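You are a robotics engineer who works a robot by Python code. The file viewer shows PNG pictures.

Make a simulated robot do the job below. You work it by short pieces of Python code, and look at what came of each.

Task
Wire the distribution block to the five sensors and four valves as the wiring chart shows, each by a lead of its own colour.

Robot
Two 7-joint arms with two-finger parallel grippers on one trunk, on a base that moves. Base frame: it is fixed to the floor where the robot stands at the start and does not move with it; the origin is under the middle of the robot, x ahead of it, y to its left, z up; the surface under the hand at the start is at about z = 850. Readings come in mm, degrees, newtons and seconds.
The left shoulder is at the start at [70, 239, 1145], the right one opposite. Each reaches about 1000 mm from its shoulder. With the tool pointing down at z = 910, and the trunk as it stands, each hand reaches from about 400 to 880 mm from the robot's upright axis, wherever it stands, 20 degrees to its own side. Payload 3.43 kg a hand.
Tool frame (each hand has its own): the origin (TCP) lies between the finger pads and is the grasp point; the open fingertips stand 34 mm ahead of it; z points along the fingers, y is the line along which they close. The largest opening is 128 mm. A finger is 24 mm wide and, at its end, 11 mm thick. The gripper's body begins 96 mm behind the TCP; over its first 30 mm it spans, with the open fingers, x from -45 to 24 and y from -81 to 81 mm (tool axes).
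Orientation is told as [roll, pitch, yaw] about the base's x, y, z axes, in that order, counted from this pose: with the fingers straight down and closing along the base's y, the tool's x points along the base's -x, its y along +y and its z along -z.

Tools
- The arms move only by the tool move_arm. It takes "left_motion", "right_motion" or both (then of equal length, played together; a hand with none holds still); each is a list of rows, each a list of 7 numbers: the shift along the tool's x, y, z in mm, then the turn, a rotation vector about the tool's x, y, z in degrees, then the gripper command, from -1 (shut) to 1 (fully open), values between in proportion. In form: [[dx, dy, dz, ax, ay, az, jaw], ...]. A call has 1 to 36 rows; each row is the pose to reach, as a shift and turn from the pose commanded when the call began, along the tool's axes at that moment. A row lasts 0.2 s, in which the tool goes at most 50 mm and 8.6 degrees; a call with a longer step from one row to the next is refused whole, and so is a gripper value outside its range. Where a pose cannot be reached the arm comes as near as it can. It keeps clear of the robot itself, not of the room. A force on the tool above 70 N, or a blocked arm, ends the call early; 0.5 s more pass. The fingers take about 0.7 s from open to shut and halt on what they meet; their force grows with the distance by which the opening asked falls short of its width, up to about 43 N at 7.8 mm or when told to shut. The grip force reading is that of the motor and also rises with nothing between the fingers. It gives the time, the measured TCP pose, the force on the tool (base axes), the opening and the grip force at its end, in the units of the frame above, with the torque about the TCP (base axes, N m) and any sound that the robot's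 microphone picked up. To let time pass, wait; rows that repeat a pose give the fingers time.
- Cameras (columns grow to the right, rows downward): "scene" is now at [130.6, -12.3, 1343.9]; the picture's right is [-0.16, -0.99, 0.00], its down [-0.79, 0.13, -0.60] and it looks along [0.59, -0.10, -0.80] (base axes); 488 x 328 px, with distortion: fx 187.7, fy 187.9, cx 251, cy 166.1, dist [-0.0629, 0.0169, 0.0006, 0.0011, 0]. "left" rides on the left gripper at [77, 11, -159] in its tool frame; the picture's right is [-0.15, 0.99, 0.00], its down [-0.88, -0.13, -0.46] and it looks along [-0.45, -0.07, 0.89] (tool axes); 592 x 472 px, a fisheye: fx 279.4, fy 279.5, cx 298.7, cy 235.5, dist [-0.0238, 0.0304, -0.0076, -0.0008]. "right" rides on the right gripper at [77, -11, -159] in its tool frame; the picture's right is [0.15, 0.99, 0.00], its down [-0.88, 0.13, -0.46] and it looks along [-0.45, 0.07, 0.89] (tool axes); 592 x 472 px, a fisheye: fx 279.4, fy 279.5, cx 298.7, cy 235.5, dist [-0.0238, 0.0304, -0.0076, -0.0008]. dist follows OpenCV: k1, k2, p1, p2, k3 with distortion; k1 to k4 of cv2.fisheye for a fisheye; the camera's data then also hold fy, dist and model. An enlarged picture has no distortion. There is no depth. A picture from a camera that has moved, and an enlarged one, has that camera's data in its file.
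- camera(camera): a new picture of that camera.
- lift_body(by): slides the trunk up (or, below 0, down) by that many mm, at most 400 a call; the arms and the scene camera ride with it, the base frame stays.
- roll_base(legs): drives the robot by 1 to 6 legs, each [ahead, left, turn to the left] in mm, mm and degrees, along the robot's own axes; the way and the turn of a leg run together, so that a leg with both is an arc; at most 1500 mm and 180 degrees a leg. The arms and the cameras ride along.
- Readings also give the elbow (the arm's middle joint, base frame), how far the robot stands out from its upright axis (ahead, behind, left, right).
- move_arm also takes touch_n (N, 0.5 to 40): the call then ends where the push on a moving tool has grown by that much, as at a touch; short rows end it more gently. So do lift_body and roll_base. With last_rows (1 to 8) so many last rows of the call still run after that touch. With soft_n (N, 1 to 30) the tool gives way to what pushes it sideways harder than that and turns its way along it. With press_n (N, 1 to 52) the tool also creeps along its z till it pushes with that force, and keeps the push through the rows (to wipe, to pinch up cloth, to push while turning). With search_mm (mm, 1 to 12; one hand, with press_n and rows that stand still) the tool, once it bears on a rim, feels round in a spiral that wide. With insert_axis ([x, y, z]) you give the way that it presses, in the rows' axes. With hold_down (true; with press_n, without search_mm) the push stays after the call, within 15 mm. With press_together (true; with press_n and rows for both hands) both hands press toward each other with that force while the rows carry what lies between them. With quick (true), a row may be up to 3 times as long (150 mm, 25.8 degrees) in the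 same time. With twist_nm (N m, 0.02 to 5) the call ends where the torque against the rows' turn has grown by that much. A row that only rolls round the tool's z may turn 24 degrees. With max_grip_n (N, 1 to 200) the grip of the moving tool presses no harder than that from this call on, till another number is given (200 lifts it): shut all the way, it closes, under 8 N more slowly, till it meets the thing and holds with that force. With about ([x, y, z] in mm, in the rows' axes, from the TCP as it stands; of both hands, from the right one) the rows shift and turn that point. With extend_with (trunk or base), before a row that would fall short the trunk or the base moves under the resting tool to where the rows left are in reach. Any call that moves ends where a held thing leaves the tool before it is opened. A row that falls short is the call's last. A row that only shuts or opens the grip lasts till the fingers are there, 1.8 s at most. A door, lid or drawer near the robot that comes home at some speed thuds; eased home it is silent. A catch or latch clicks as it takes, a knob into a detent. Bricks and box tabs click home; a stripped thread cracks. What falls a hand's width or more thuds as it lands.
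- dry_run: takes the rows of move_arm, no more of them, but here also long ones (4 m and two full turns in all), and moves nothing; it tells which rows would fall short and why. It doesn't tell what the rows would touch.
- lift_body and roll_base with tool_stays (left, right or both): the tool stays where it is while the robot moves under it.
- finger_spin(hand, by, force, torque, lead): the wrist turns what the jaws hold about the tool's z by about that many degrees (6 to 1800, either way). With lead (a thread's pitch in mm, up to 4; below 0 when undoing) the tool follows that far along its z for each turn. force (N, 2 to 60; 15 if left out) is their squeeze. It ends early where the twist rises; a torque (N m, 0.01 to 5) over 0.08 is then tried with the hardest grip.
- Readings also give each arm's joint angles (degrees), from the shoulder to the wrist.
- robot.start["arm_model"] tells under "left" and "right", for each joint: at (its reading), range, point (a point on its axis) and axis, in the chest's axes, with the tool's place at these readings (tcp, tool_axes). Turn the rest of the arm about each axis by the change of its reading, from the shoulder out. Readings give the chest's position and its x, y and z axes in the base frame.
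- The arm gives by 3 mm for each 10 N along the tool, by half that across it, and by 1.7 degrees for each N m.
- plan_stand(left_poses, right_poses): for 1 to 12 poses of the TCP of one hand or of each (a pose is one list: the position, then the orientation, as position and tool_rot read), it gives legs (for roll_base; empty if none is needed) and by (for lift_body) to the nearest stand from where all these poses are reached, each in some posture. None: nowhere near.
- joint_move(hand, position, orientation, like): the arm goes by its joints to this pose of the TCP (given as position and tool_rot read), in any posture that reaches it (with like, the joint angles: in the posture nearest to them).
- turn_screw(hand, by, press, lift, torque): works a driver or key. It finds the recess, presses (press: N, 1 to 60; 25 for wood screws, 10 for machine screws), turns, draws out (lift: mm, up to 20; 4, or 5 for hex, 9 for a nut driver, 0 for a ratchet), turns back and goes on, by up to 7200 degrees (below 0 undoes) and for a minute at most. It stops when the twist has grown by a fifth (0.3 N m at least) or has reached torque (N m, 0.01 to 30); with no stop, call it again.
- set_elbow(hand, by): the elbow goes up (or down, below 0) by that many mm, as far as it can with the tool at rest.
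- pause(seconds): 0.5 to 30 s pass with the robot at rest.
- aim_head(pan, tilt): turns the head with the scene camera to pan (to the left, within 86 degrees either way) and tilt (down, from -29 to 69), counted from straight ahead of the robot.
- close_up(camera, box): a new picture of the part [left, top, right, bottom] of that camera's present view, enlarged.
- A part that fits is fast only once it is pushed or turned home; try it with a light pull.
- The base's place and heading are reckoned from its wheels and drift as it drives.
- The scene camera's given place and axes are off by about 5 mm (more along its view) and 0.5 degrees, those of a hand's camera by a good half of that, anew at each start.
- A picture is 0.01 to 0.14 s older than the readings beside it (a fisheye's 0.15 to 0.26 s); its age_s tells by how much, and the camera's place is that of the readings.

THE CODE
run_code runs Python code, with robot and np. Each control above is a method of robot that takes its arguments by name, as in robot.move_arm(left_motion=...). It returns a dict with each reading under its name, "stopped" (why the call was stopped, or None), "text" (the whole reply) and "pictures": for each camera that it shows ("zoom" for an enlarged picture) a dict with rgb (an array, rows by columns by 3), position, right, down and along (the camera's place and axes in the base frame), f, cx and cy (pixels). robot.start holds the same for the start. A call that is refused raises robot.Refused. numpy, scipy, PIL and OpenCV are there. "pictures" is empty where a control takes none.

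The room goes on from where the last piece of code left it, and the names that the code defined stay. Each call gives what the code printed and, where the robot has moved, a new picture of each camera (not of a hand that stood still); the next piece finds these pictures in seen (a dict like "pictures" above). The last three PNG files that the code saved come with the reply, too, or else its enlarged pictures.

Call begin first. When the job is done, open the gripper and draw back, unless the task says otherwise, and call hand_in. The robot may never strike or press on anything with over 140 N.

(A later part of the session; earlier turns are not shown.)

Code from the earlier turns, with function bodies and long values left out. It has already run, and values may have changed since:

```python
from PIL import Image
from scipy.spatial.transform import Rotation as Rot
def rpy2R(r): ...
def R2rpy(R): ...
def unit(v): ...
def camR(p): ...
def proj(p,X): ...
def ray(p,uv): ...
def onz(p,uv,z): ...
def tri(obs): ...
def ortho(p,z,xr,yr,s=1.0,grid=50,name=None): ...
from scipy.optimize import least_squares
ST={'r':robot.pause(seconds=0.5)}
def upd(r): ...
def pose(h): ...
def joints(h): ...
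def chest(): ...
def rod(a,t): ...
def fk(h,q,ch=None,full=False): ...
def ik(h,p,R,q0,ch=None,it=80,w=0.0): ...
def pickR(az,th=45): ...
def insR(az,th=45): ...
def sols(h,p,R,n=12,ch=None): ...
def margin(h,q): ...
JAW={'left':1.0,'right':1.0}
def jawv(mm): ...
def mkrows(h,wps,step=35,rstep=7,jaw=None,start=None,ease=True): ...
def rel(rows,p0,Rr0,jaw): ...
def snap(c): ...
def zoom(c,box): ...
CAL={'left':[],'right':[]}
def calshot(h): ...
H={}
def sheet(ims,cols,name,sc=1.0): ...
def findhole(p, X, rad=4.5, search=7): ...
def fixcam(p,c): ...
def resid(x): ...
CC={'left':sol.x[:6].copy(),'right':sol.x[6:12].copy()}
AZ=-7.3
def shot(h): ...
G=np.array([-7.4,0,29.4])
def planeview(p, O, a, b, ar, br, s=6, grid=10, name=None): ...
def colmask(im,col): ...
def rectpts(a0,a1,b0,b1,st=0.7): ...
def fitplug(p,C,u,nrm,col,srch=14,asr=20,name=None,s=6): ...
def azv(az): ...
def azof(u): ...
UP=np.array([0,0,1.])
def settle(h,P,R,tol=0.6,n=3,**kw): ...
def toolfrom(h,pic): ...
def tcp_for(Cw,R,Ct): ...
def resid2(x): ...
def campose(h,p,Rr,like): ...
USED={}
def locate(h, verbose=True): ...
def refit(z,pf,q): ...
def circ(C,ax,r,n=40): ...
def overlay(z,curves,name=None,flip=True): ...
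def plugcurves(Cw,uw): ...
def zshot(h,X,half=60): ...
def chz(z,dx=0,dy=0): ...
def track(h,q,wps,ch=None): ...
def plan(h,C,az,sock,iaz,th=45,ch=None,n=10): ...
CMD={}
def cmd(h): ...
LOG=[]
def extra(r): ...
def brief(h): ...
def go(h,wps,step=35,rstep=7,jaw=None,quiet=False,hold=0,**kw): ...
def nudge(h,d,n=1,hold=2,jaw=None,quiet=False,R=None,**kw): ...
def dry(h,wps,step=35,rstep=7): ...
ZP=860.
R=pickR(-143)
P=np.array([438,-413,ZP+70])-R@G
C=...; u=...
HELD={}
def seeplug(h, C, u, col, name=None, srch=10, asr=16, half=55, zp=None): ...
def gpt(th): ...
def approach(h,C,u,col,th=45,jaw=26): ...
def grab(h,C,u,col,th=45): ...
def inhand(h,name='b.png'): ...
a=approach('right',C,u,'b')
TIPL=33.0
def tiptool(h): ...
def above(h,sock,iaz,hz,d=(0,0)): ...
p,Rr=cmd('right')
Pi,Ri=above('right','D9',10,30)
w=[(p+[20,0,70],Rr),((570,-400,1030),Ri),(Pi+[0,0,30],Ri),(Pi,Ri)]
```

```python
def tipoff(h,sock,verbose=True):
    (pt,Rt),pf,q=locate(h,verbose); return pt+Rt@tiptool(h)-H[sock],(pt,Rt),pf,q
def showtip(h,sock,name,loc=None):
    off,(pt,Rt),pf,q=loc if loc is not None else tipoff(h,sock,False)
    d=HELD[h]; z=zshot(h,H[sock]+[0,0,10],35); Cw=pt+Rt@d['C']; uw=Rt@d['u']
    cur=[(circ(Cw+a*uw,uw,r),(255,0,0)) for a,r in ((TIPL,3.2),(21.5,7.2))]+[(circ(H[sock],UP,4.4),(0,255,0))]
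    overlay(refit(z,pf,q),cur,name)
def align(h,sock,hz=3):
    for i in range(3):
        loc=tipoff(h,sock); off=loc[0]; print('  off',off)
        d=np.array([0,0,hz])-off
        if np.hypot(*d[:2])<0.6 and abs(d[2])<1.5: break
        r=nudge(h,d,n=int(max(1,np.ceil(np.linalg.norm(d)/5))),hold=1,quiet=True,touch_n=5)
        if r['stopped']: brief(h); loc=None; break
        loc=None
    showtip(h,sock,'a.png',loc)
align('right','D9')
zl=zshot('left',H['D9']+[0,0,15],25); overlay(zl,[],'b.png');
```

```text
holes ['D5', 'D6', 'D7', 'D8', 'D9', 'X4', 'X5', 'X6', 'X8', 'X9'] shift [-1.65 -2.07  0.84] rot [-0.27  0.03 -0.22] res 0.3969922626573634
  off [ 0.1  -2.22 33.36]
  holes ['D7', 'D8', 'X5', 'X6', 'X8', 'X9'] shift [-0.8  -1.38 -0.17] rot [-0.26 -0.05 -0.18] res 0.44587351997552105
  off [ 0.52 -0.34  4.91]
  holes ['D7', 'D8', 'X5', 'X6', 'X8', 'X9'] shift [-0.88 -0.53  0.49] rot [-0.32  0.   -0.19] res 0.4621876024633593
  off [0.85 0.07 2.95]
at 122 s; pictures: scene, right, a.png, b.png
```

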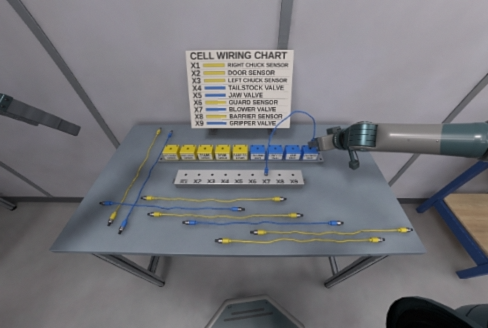

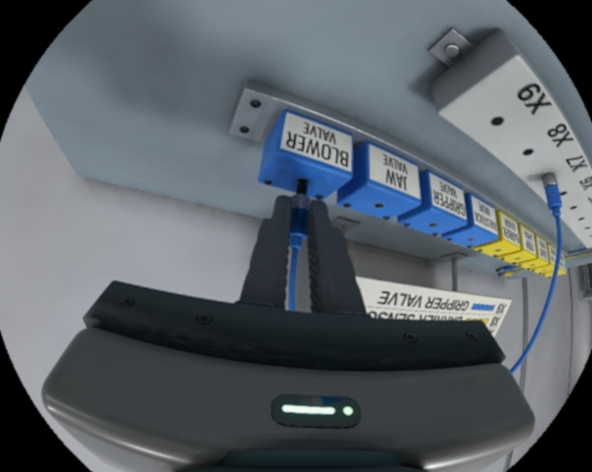

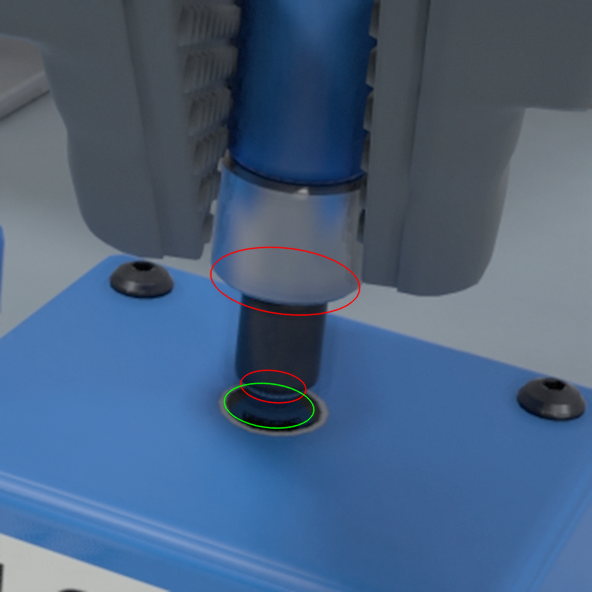

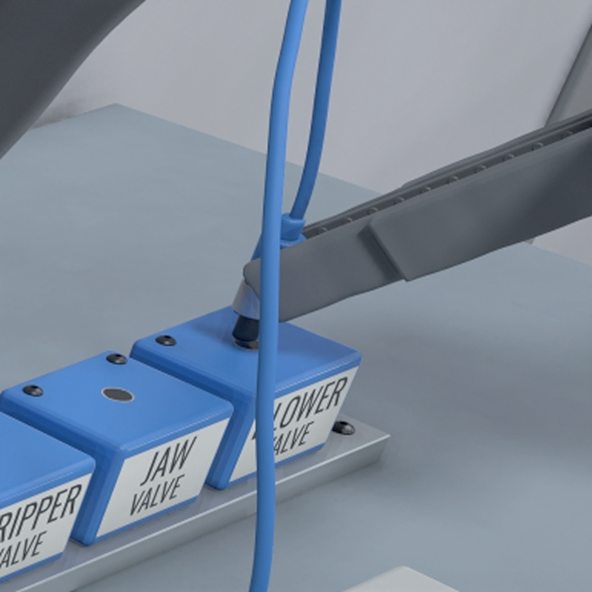

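```python
def force(h): return np.array(ST['r'][h+'_force'],float)
def seat(h,sock):
    n0=len(LOG)
    r=nudge(h,[0,0,-8],n=8,hold=0,quiet=True,touch_n=4)
    snapped=False
    for i in range(12):
        r=nudge(h,[0,0,-2],hold=2,quiet=True); F=force(h)
        snapped=any('snap' in l for l in LOG[n0:])
        print('   ',i,r[h+'_position'][2],F,'snap' if snapped else '')
        if np.hypot(*F[:2])>4:
            nudge(h,np.r_[np.clip(F[:2]*0.12,-1,1),0],hold=1,quiet=True)
        if (snapped and F[2]>12) or F[2]>21: break
        if i==2:
            off=tipoff(h,sock,False)[0]; print('    depth',off)
            if off[2]>-1.2 and F[2]>8: print('    on the rim'); break
    off=tipoff(h,sock,False)[0]; print('  tip',off,'snapped',snapped)
    z=zshot(h,H[sock]+[0,0,10],35); overlay(z,[],'a.png')
    return snapped and off[2]<-9.5
def tug(h):
    z0=ST['r'][h+'_position'][2]; F=force(h)
    nudge(h,[0,0,max(0,F[2])*0.3],hold=2,quiet=True)
    for i in range(7):
        r=nudge(h,[0,0,1.0],hold=3,quiet=True); F=force(h)
        if F[2]<-3.2: break
    print('  pull',F,'rise',round(r[h+'_position'][2]-z0,1))
    ok=F[2]<-3.2
    nudge(h,[0,0,-2.5],hold=1,quiet=True)
    return ok
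def letgo(h,sock,back=55):
    nudge(h,[0,0,0],hold=2,jaw=jawv(25),quiet=True)
    USED[sock]=HELD[h]['col']
    p,Rr=cmd(h); r=nudge(h,-Rr[:,2]*back,n=int(back/8),hold=0,touch_n=3.5)
    return not r['stopped']
if seat('right','D9') and tug('right'):
    letgo('right','D9')
    z=zshot('right',H['D9']+[0,0,20],35); overlay(z,[],'b.png')
```

```text
>> stopped in row 5 (right hand): the force on the tool changed by as much as was asked; the commanded pose now lies on the row's line, as far along as the tool got
    0 953.5 [-0.2 -0.3  1.1] 
    1 952.3 [ 0.2 -1.6  3.2] 
    2 950.5 [ 0.2 -0.9  2.9] 
    depth [-0.8   0.01 -5.99]
    3 949.3 [ 0.  -0.6  5.7] 
    4 948.9 [-3.1 -0.5  8.3] 
    5 947.7 [-3.5 -1.  10.9] 
  >> heard: snap
    6 944.8 [-4.1  1.3  8.9] snap
    7 942.7 [-4.8 -1.9 10.6] snap
    8 942.5 [-1.9 -0.8 13.8] snap
  tip [ -0.9   -0.36 -12.39] snapped True
  pull [-1.   0.2 -6.4] rise 1.2
right p [ 620.4 -337.9  982.9] rpy [ -0.1 -45.2   9.9] F [ 0.4 -0.3  0.8] w 25.2 g 0.0 q [  92.   68. -110.  126. -144.   50. -110.] chz 1246.6
at 140 s; pictures: scene, right, a.png, b.png
```

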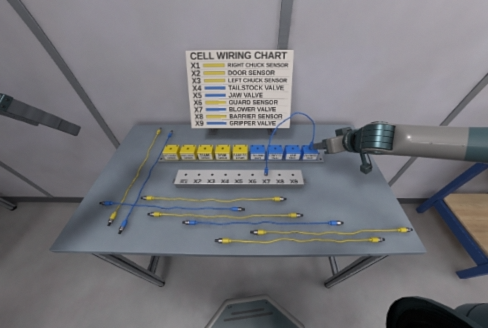

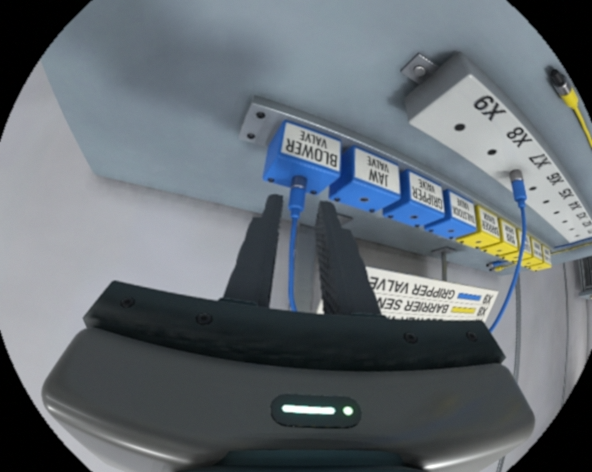

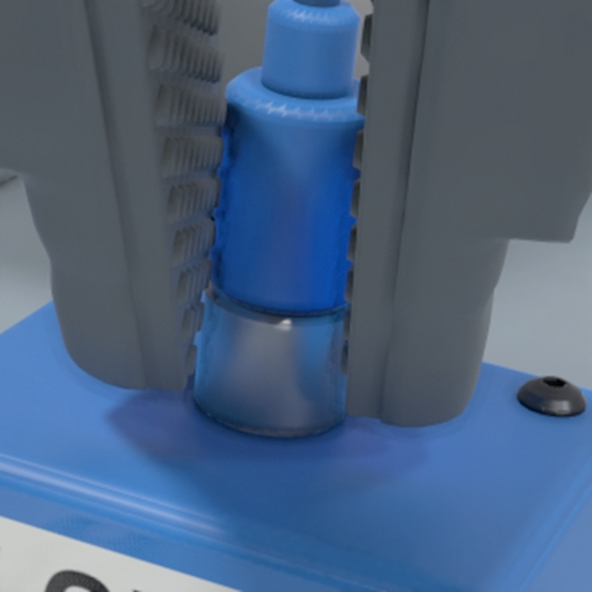

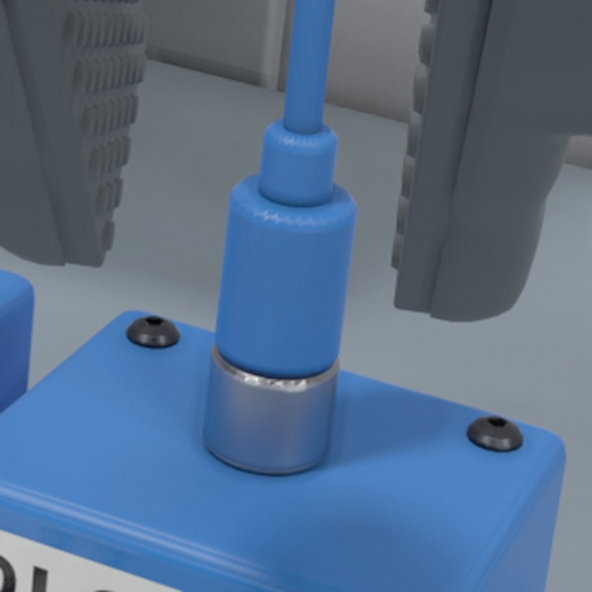

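```python
ps=snap('scene')
pr=fixcam(CAL['right'][5][1],CC['right']); pl=fixcam(CAL['left'][6][1],CC['left'])
pr1=fixcam(CAL['right'][1][1],CC['right']); pl1=fixcam(CAL['left'][1][1],CC['left']); pr3=fixcam(CAL['right'][3][1],CC['right']); pr2=fixcam(CAL['right'][2][1],CC['right']);pr4=fixcam(CAL['right'][4][1],CC['right'])
EX=azv(AZ); EY=azv(AZ+90)
def tf(X): d=np.array(X)-H['D5']; return np.array([d@EX,d@EY,X[2]]).round(1)
X,e=tri([(pr1,(251,247)),(pr2,(257,268)),(pr3,(211,242)),(pr4,(85,189))]); print('BR',X,tf(X),e)
X,e=tri([(pl1,(315,256)),(pr2,(516,288)),(pr4,(342,289))]); print('BL',X,tf(X),e)
sheet([ps['rgb'],CAL['left'][6][1]['rgb'],CAL['right'][5][1]['rgb'],CAL['left'][5][1]['rgb']],2,'a.png')
for h in ('right','left'):
  for dy in (-200,0,200):
    for iaz in (-60,-85):
        Ri=insR(iaz); Pi=H['D8']+[0,0,23]-Ri@G; ch=chz(1250,0,dy)
        print(h,dy,iaz,[(q.round().astype(int).tolist(),int(margin(h,q))) for q in sols(h,Pi,Ri,8,ch) if fk(h,q,ch,True)[2][3][2]>1050][:3])
```

```text
BR [ 765.96 -254.69  959.92] [  70.9 -210.9  959.9] [0.8443303918383182, 0.6128904479921607, 1.982756395004844, 1.1286735790095968]
BL [826.61 163.02 955.13] [ 78.  211.2 955.1] [1.2168776272837867, 0.9610442910750714, 1.3726520087732708]
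right -200 -60 [([94, -5, -119, 75, -107, 97, -39], 17)]
right -200 -85 [([88, -13, -117, 47, -99, 106, -37], 9), ([85, -12, -110, 47, 73, -110, 142], 5)]
right 0 -60 [([96, 20, -121, 95, -118, 94, -40], 20), ([88, 24, -108, 95, 54, -103, 135], 12)]
right 0 -85 [([94, 12, -122, 75, -102, 99, -32], 15), ([90, 14, -114, 75, 72, -105, 146], 10)]
right 200 -60 [([91, 45, -113, 99, -133, 90, -57], 24)]
right 200 -85 [([93, 34, -118, 81, -116, 96, -44], 18), ([86, 37, -105, 81, 56, -103, 132], 12), ([106, -18, 147, 81, 163, -31, 106], 0)]
left -200 -60 [([96, 23, -122, 96, -115, 18, -145], 25), ([59, 25, -65, 96, 61, -57, 3], 47), ([110, 10, -147, 96, 137, 8, -20], 0)]
left -200 -85 [([106, 10, -147, 79, -157, -27, -106], 0), ([61, 21, -61, 79, 88, -64, -40], 44), ([85, 24, -104, 79, -57, 37, 130], 41)]
left 0 -60 [([90, 0, -112, 78, -113, 27, -143], 22), ([108, -16, -147, 77, -51, -4, -172], 0)]
left 0 -85 [([72, 0, -80, 61, -86, 50, 145], 23), ([85, -1, -107, 61, -56, 35, 137], 22)]
left 200 -60 []
left 200 -85 []
at 140 s; pictures: a.png
```

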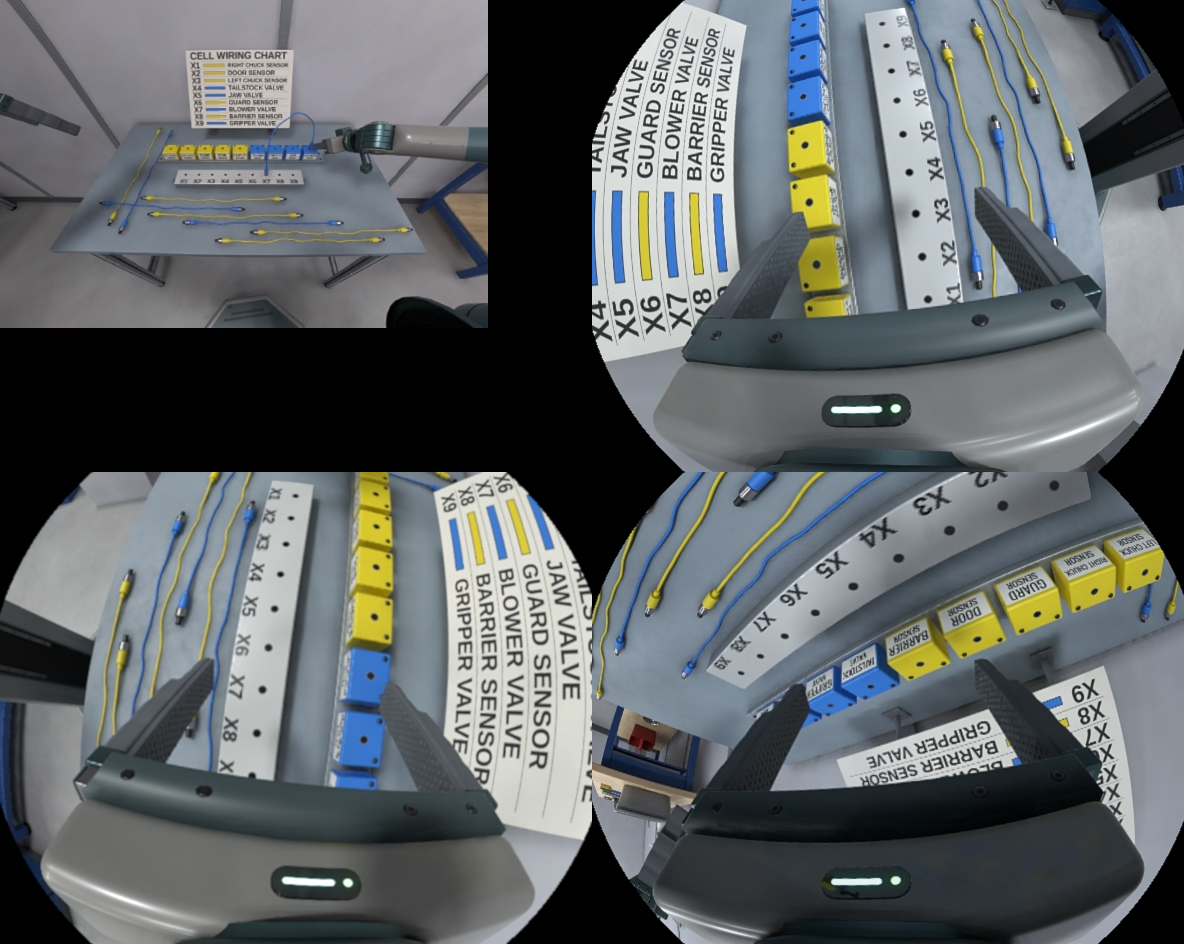

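```python
for uv,sv in (((186,51),211),((293,50),-211),((191,128),211),((289,128),-211)):
    d=ray(ps,uv); t=(sv-(ps['position']-H['D5'])@EY)/(d@EY); print(uv,tf(ps['position']+t*d))
PARK={'left':((520,430,1150),insR(-25,65)),'right':((500,-500,1130),insR(10,65))}
p,Rr=cmd('right')
go('right',[(p+[-30,-60,50],Rr),PARK['right']])
go('left',[((560,400,1080),rpy2R((0,5,-15)))])
z=zshot('left',[535,400,856],45); overlay(z,[],'a.png')
ortho(shot('left'),860,(350,1020),(100,620),1.6,name='b.png');
```

```text
(186, 51) [ 225.2  211.  1220.5]
(293, 50) [ 242.4 -211.  1217.9]
(191, 128) [ 62.7 211.  968.9]
(289, 128) [  80.8 -211.   956. ]
right p [ 500.5 -501.4 1128.9] rpy [  0.2 -25.2   9.9] F [ 0.3 -0.4  0.5] w 25.2 g 0.2 q [ 113.   89.  -96.  121.  -91.   80. -158.] chz 1246.3 
left p [ 559.4  400.8 1079.6] rpy [ -0.1   4.9 -15.1] F [ 0.6 -0.4  0.1] w 128.0 g 0.1 q [ 101.   61.  -94.  103.  -81.   99. -153.] chz 1243.5
at 145 s; pictures: scene, right, left, a.png, b.png
```

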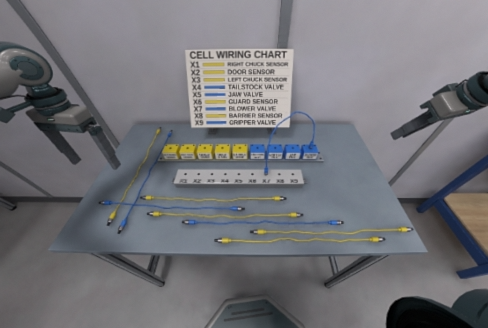

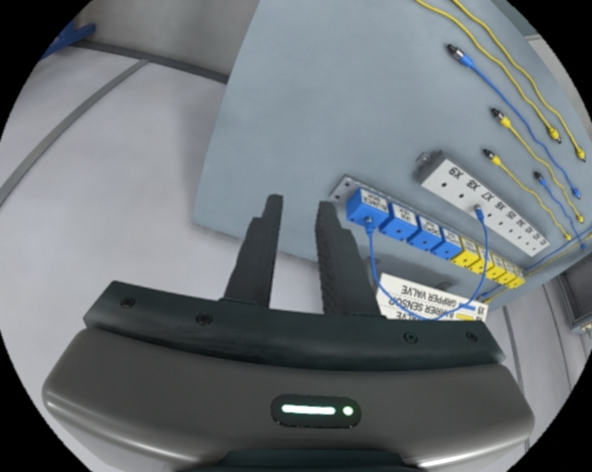

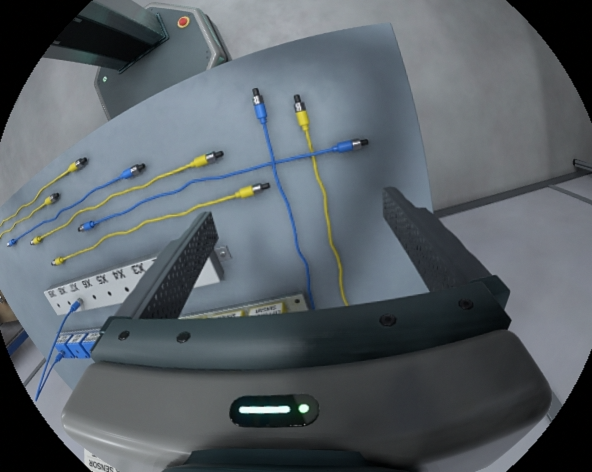

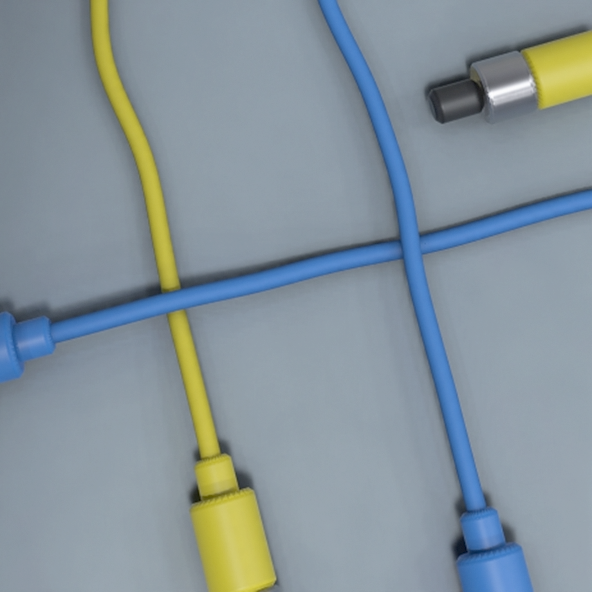

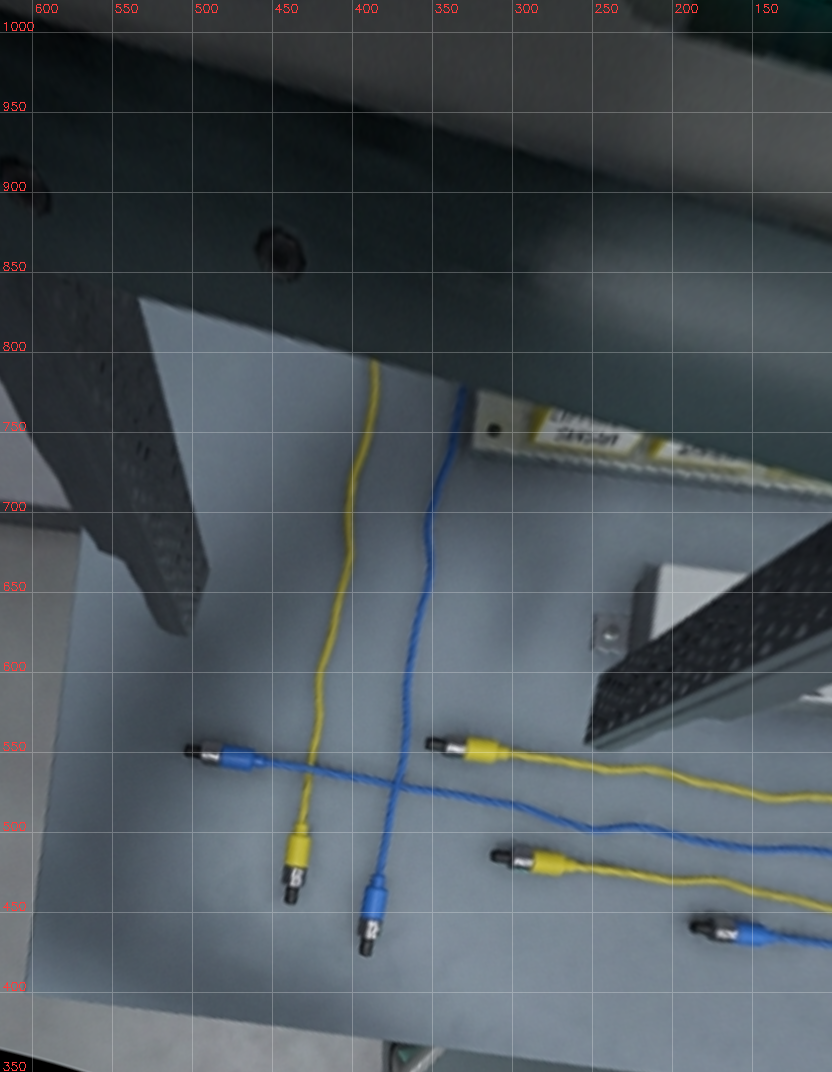

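```python
def hover(h,C,az,col,via=(),th=45,hz=70,jaw=30,srch=14,asr=24):
    R=pickR(az,th); P=np.array([C[0],C[1],ZP+hz])-R@gpt(th)
    w=list(via)+[(P+[0,0,50],R),(P,R)]
    if not dry(h,w): print(track(h,joints(h),w)); return None
    r=go(h,w,jaw=jawv(jaw),hold=1)
    if r['stopped']: return None
    C,u,q=seeplug(h,np.array([C[0],C[1],ZP]),azv(az),col,'a.png',srch=srch,asr=asr); print('  plug',C,round(azof(u),1),round(q,2))
    return (C,u) if q>0.7 else None
def pick(h,C,az,col,via=(),th=45,**kw):
    a=hover(h,C,az,col,via,th,**kw)
    if a: a=approach(h,*a,col,th)
    if a and grab(h,*a,col,th):
        nudge(h,[0,0,25],n=3); inhand(h); return True
    return False
pick('left',(458,386),173,'b')
```

```text
dry: every row is in reach
left p [473.5 383.4 954.9] rpy [ 0.  44.9 -7.2] F [ 0.1  0.4 -0.1] w 29.8 g 0.1 q [  95.   48. -117.   90.  -63.  105. -149.] chz 1245.3 
  plug [456.67 387.25 860.04] 169.7 1.01
  plug [455.31 387.47 860.02] 169.2 1.0
  plug [454.95 386.67 860.03] 169.6 1.0
  >> stopped in row 10 (left hand): the force on the tool changed by as much as was asked; the commanded pose now lies on the row's line, as far along as the tool got
  touch z 882.7 expected 885.0 F [-1.5, 0.0, 2.4]
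left p [472.9 381.2 882.7] rpy [  0.   45.2 -10.3] F [-0.4 -0.3  2.3] w 13.1 g 43.3 q [  87.   45. -117.   86.  -68.  100. -153.] chz 1246.8 
left p [472.2 381.2 906.5] rpy [  0.   45.2 -10.3] F [-0.9  0.  -0.7] w 13.1 g 43.0 q [  89.   46. -116.   88.  -67.  102. -152.] chz 1246.7 
  in hand [-3.67  0.38 31.72] [0.71 0.01 0.71] 0.93
at 155 s; pictures: scene, left, a.png, b.png
```

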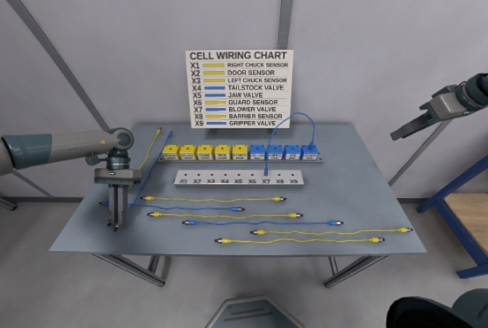

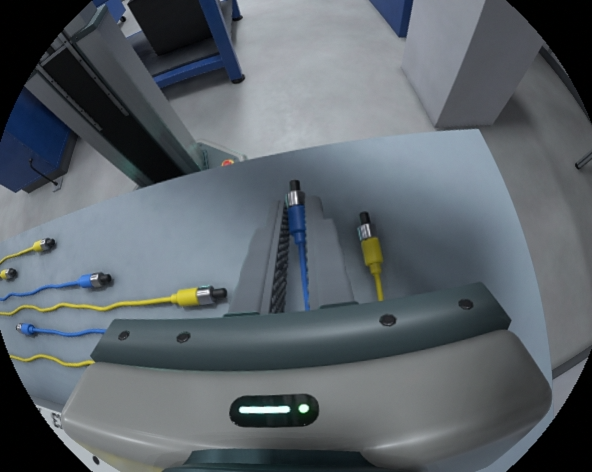

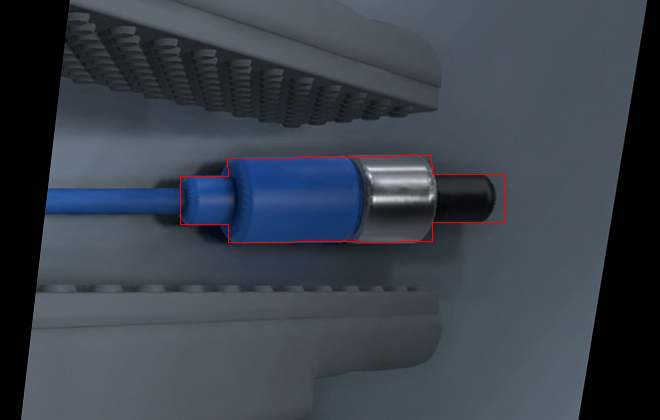

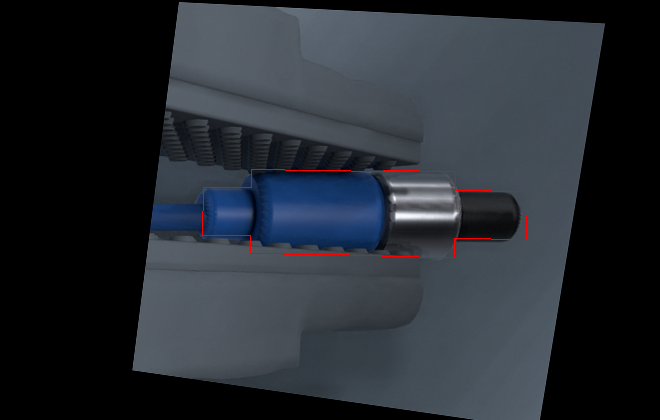

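```python
def at(h,Cw,R): return np.array(Cw,float)-R@HELD[h]['C'],R
Rp=cmd('left')[1]
w=[at('left',(430,390,980),Rp),at('left',(340,400,1100),pickR(173,35)),at('left',(320,400,1130),pickR(173,30))]
if dry('left',w): go('left',w,step=16,rstep=4)
ortho(snap('scene'),860,(300,1020),(-100,620),1.2,name='b.png');
overlay(zshot('right',[640,350,900],50),[],'a.png');
```

```text
dry: every row is in reach
left p [ 330.7  399.4 1159.3] rpy [-0.1 29.9 -7.3] F [-0.8 -0.4  0.5] w 13.1 g 43.2 q [ 121.   71. -106.  125.  -52.  115. -128.] chz 1248.1
at 160 s; pictures: scene, left, b.png, a.png
```

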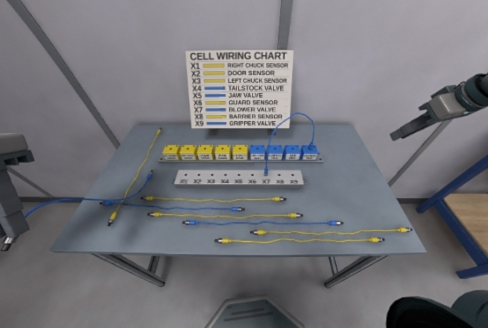

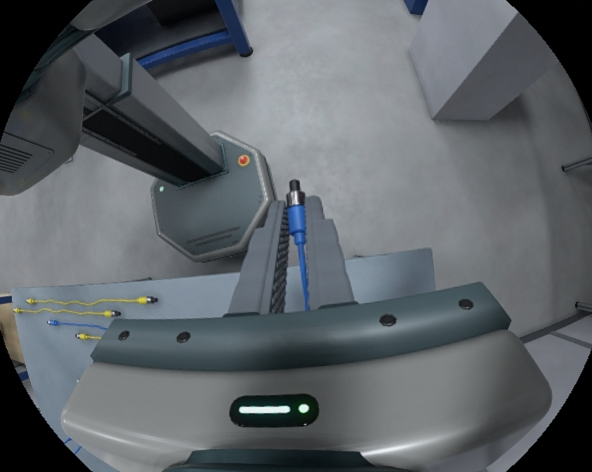

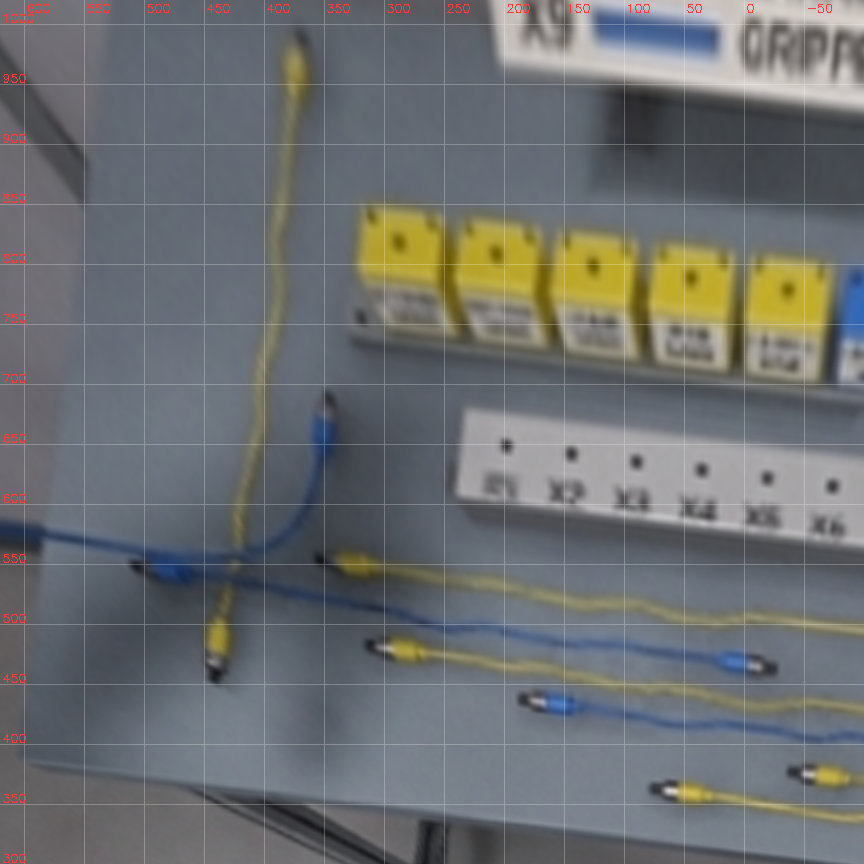

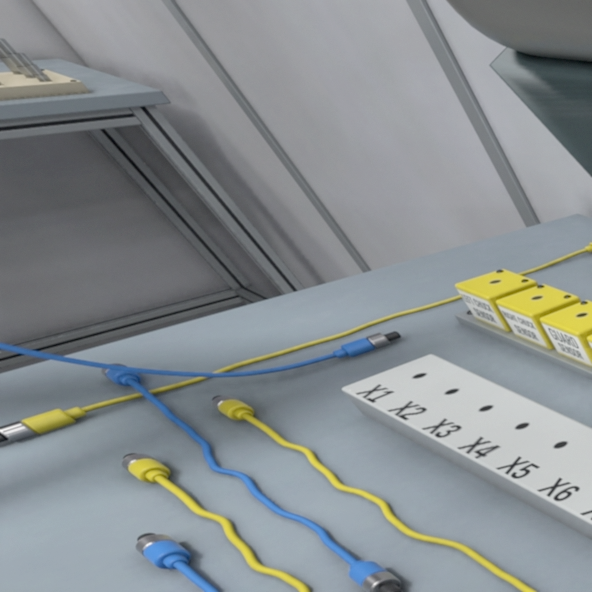

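```python
Pi,Ri=above('left','X5',-15,30)
w=[at('left',(400,200,1080),rpy2R((0,15,0))),at('left',(500,70,1030),rpy2R((0,-20,-10))),(Pi+[-5,5,40],Ri),(Pi,Ri)]
if dry('left',w):
    go('left',w,step=18,rstep=5)
    align('left','X5')
    overlay(zshot('right',[620,150,920],70),[],'b.png');
```

```text
dry: every row is in reach
left p [575.6 -14.6 964.7] rpy [ -0.3 -45.3 -15. ] F [0.4 1.5 0.3] w 13.1 g 43.2 q [  96.   16. -117.  126. -147.   77.  -69.] chz 1244.1 
  holes ['D4', 'X1', 'X2', 'X3', 'X4', 'X5', 'X6', 'X8', 'X9'] shift [ 0.46 -0.19 -0.57] rot [-0.07  0.02 -0.01] res 0.2251133323764236
  off [-0.65 -1.64 30.25]
  holes ['X1', 'X2', 'X3', 'X4', 'X6', 'X8', 'X9'] shift [ 0.45 -0.65 -0.95] rot [ 0.01 -0.12  0.01] res 0.18406777512706185
  off [-0.14  0.18  2.43]
at 170 s; pictures: scene, left, a.png, b.png
```

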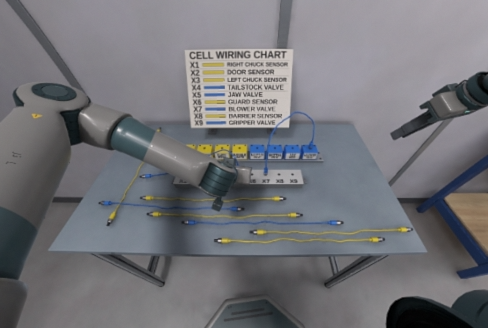

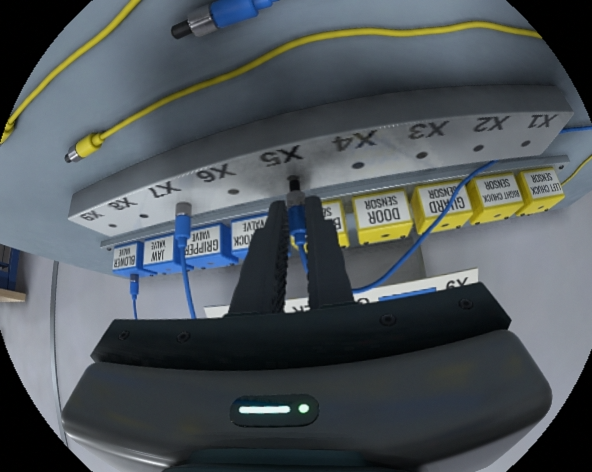

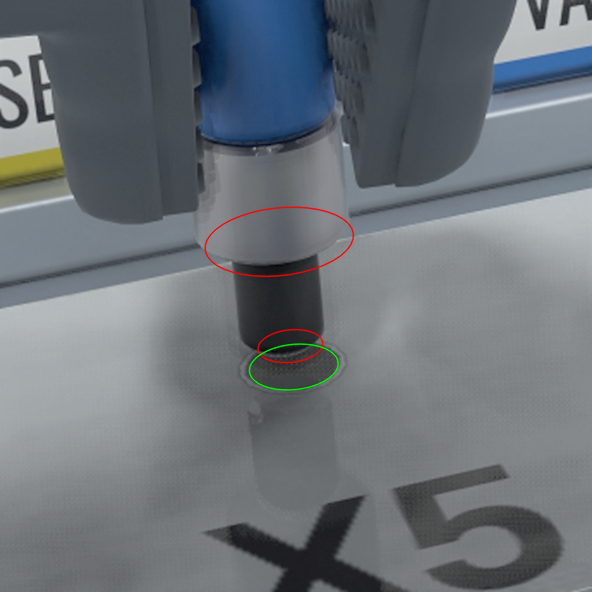

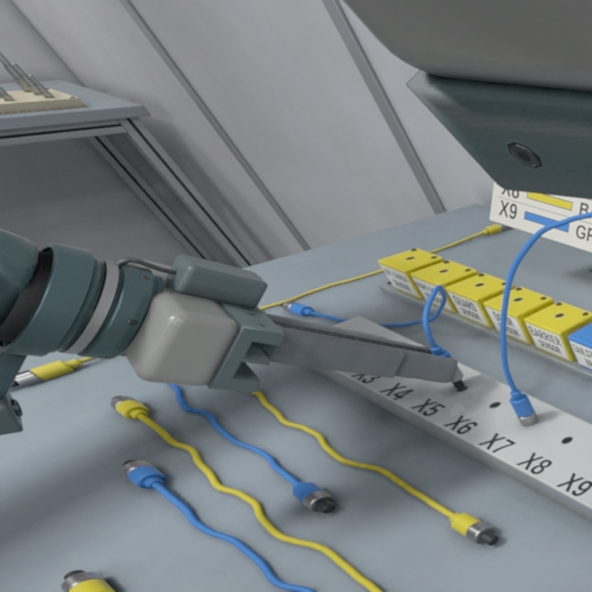

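```python
Rr=cmd('left')[1]
nudge('left',-0.9*Rr[:,1],hold=1,quiet=True)
if seat('left','X5') and tug('left'):
    if letgo('left','X5'):
        z=zshot('left',H['X5']+[0,0,20],35); overlay(z,[],'a.png')
        p,Rr=cmd('left')
        w=[(p+[0,30,70],insR(-15,55)),((540,250,1100),insR(-20,70)),((560,430,1120),insR(-25,75))]
        if dry('left',w): go('left',w)
        ortho(shot('left'),860,(400,850),(-100,560),1.6,name='b.png')
```

```text
0 929.8 [ 2.3 -2.4  3.6] 
    1 928.1 [ 2.4 -2.1  4.3] 
    2 927.3 [ 1.4 -1.2  8.1] 
    depth [-0.15 -0.47 -7.27]
    3 927.5 [ 2.6  0.3 10.7] 
    4 924.0 [ 1.8 -0.4  7.9] 
  >> heard: snap
    5 922.1 [ 2.2 -1.9  8.5] snap
    6 922.0 [ 1.1  0.6 14.1] snap
  tip [ -0.02  -0.49 -12.75] snapped True
  pull [ 3.5 -2.4 -4.9] rise 0.3
left p [537.3  -2.7 961.7] rpy [ -0.2 -45.4 -15.2] F [ 0.3  0.6 -0.3] w 25.3 g 0.0 q [  94.   16. -117.  132. -150.   83.  -66.] chz 1245.4 
dry: every row is in reach
left p [ 557.9  431.3 1121.3] rpy [ -0.3 -15.  -24.9] F [0.1 0.3 0. ] w 25.3 g 0.1 q [ 124.   72. -115.  111.  -81.   78. -167.] chz 1247.3
at 190 s; pictures: scene, left, a.png, b.png
```

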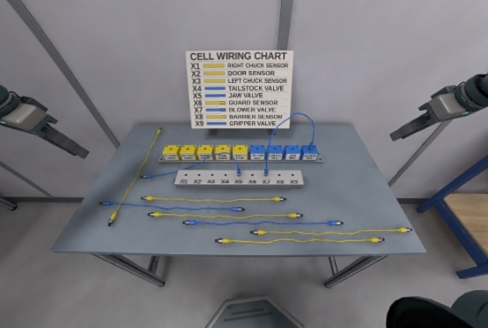

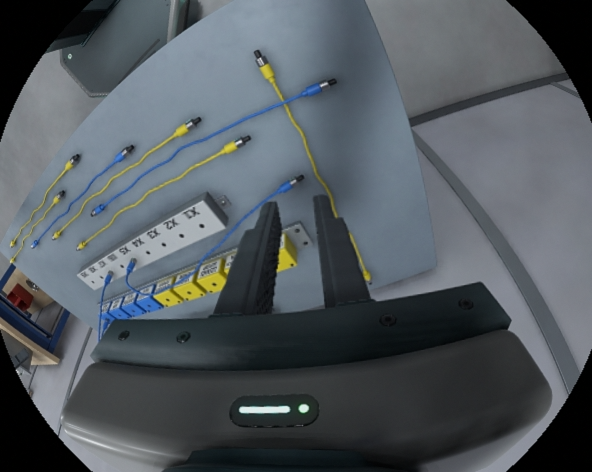

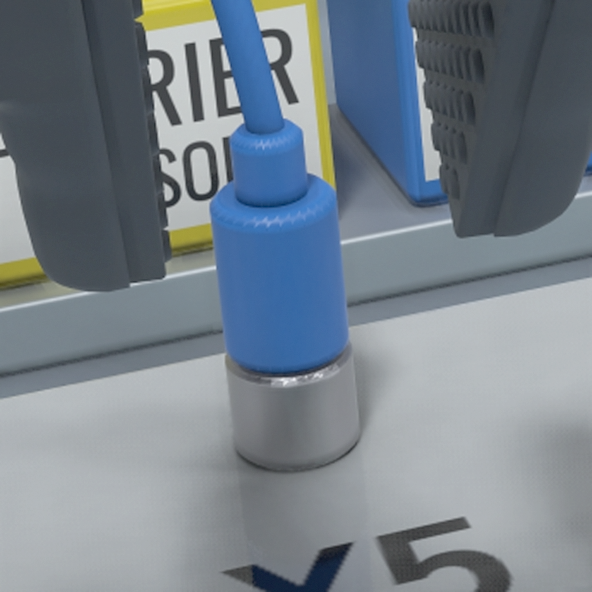

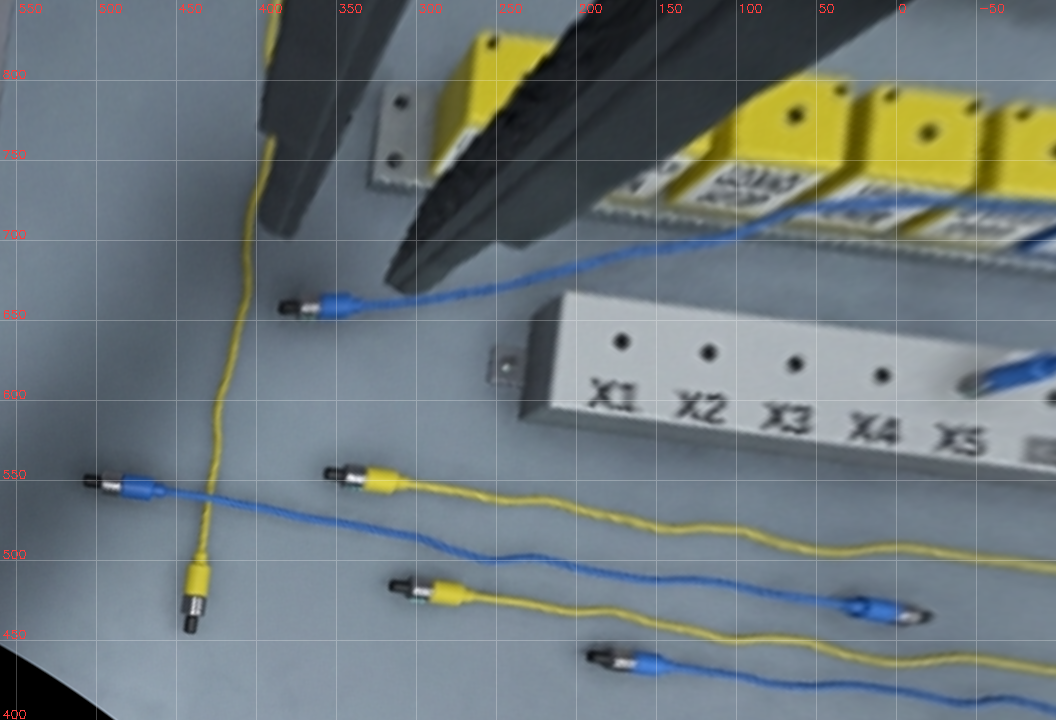

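```python
def roll(a,l,t=0):
    r=upd(robot.roll_base(legs=[[a,l,t]])); extra(r); CMD.clear(); print('base',r['robot x, y, heading'],r['stopped'])
def reloc(pics,search=9):
    global H
    obs=[]
    for pf in pics:
        for n,X in H.items():
            if n in USED: continue
            d=X-pf['position']
            if np.degrees(np.arccos(-d[2]/np.linalg.norm(d)))>66: continue
            f=findhole(pf,X,search=search)
            if f is not None: obs.append((pf,n,f[0]))
    c=np.mean([H[n] for _,n,_ in obs],0)
    def T(x,X): return c+Rot.from_euler('z',x[2],degrees=True).apply(X-c)+[x[0],x[1],0]
    o=least_squares(lambda x:np.r_[np.concatenate([proj(pf,T(x,H[n]))-uv for pf,n,uv in obs]),x[2]*1.0],np.zeros(3),loss='soft_l1',f_scale=0.7)
    print('reloc',len(obs),o.x,'res',np.median(np.abs(o.fun)).round(2))
    for n in H: H[n]=T(o.x,H[n])
roll(0,180)
brief('left'); brief('right')
reloc([shot('left'),shot('right')])
plan('right',(659,350,860),93,'D8',-85)
```

```text
base [-1.3, 182.0, -0.3] None
left p [ 561.5  612.7 1121.7] rpy [  0.1 -14.9 -25.2] F [1.2 0.4 0.7] w 25.3 g 0.1 q [ 124.   71. -115.  111.  -81.   78. -167.] chz 1248.3 
right p [ 498.9 -317.4 1130.3] rpy [ -0.1 -25.    9.8] F [-0.9  0.2 -0.2] w 25.2 g 0.1 q [ 111.   89.  -94.  121.  -91.   80. -158.] chz 1248.3 
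reloc 21 [-0.75  4.09 -0.11] res 0.21
right pick q [ 67.  10. -81.  69. -81.  52. -48.] m 33.0 elbow [ 463.  -99. 1087.] -> (array([  94.,   32., -120.,   82., -114.,   96.,  -42.]), 16)
right pick q [ 61.   8. -69.  69.  88. -60. 133.] m 31.0 elbow [ 447.  -88. 1050.] -> (array([  88.,   34., -110.,   82.,   60., -101.,  135.]), 12)
at 192 s; pictures: scene, right, left
```

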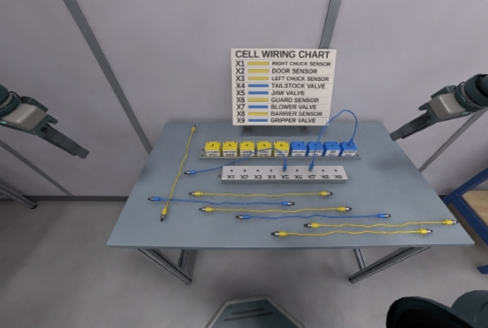

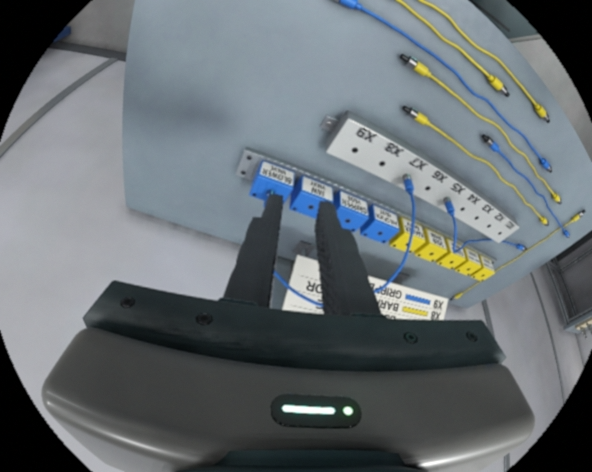

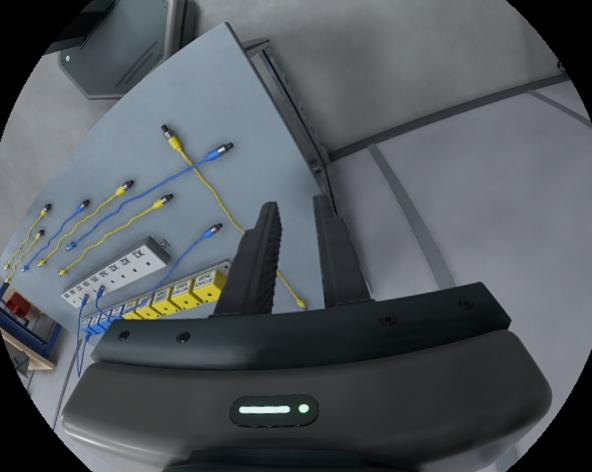

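```python
via=[((470,-120,1120),rpy2R((0,0,-20))),((520,180,1090),pickR(100,25))]
pick('right',(658,354),93,'b',via)
```

```text
dry: every row is in reach
right p [660.6 335.1 955.1] rpy [  0.2  45.2 -87.1] F [0.6 0.  0.5] w 30.1 g 0.1 q [ 80.  12. -92.  76. -70.  46. -43.] chz 1247.1 
  plug [657.32 352.88 859.94] 91.6 1.01
  plug [657.39 352.99 859.96] 91.6 1.01
  plug [658.17 353.32 859.95] 91.5 0.99
  >> stopped in row 10 (right hand): the force on the tool changed by as much as was asked; the commanded pose now lies on the row's line, as far along as the tool got
  touch z 882.9 expected 885.0 F [-0.1, 0.5, 2.0]
right p [659.9 334.5 881.9] rpy [ -0.3  45.1 -88.8] F [ 0.5 -1.4  0.3] w 13.2 g 42.9 q [ 74.  11. -93.  71. -72.  42. -46.] chz 1247.0 
right p [659.4 335.6 907.3] rpy [ -0.2  45.1 -88.7] F [ 0.6  0.6 -0.4] w 13.2 g 43.4 q [ 76.  12. -93.  74. -72.  43. -44.] chz 1247.0 
  in hand [-4.16 -0.48 31.23] [ 0.71 -0.    0.71] 0.94
at 206 s; pictures: scene, right, a.png, b.png
```

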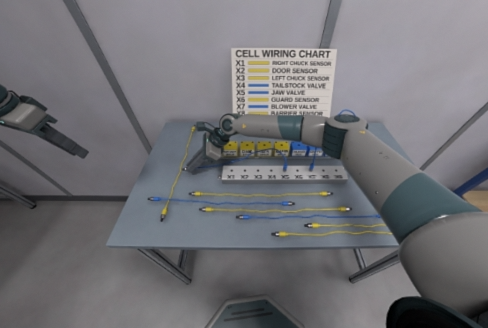

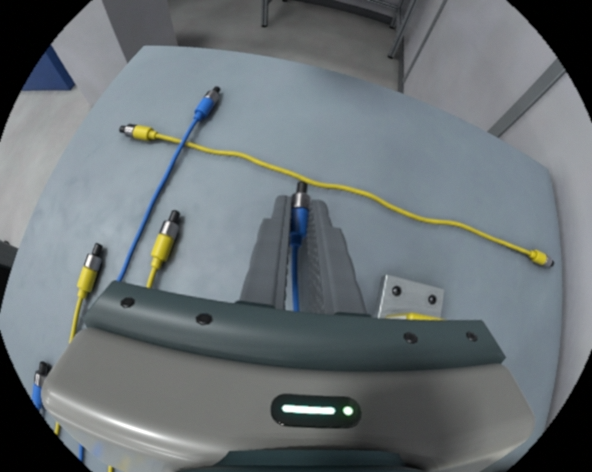

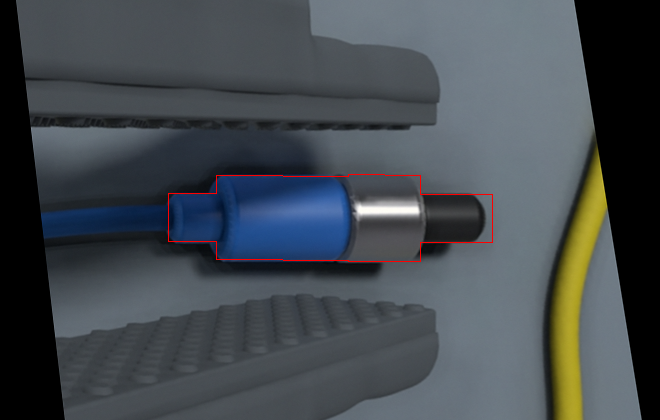

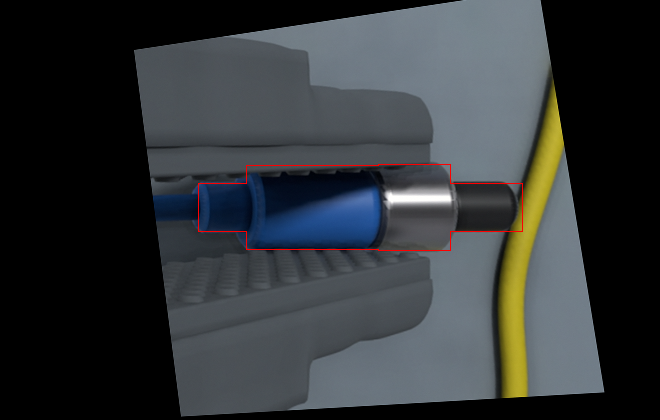

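```python
Rp=cmd('right')[1]
IA=-85
P1,Ri=above('right','D2',IA,55,(-12,0)); P2,_=above('right','D5',IA,45,(-5,0)); P3,_=above('right','D8',IA,30)
w=[at('right',(670,320,980),Rp),(P1,Ri),(P2,Ri)]
if dry('right',w+[(P3,Ri)]):
    go('right',w[:2],step=16,rstep=4)
    go('right',w[2:],step=15,touch_n=4)
    overlay(zshot('left',[660,20,1000],60),[],'a.png');
```

```text
dry: right hand would fall short: row 5 (row 5: joint 2 at its end (1 is at the shoulder); short by 15.0 mm and 13.0 degrees; another posture of the arm reaches the last pose; with extend_with the robot looks for a place from which the rows are in reach)
at 206 s; pictures: scene
```

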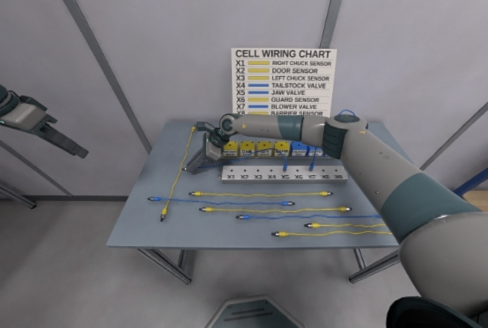

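```python
P2,Ri=above('right','D5',IA,50,(-8,0))
w=[at('right',(670,320,985),Rp),(P2,Ri)]
if dry('right',w+[(P3,Ri)]):
    go('right',w,step=16,rstep=4)
    overlay(zshot('left',[660,20,1000],60),[],'a.png');
```

```text
dry: every row is in reach
right p [ 710.8   -6.2 1008. ] rpy [  0.3 -45.2 -85.1] F [0.2 0.  0.3] w 13.2 g 42.8 q [ 104.    5. -128.   71.  -90.   97.  -35.] chz 1245.2
at 213 s; pictures: scene, right, a.png
```

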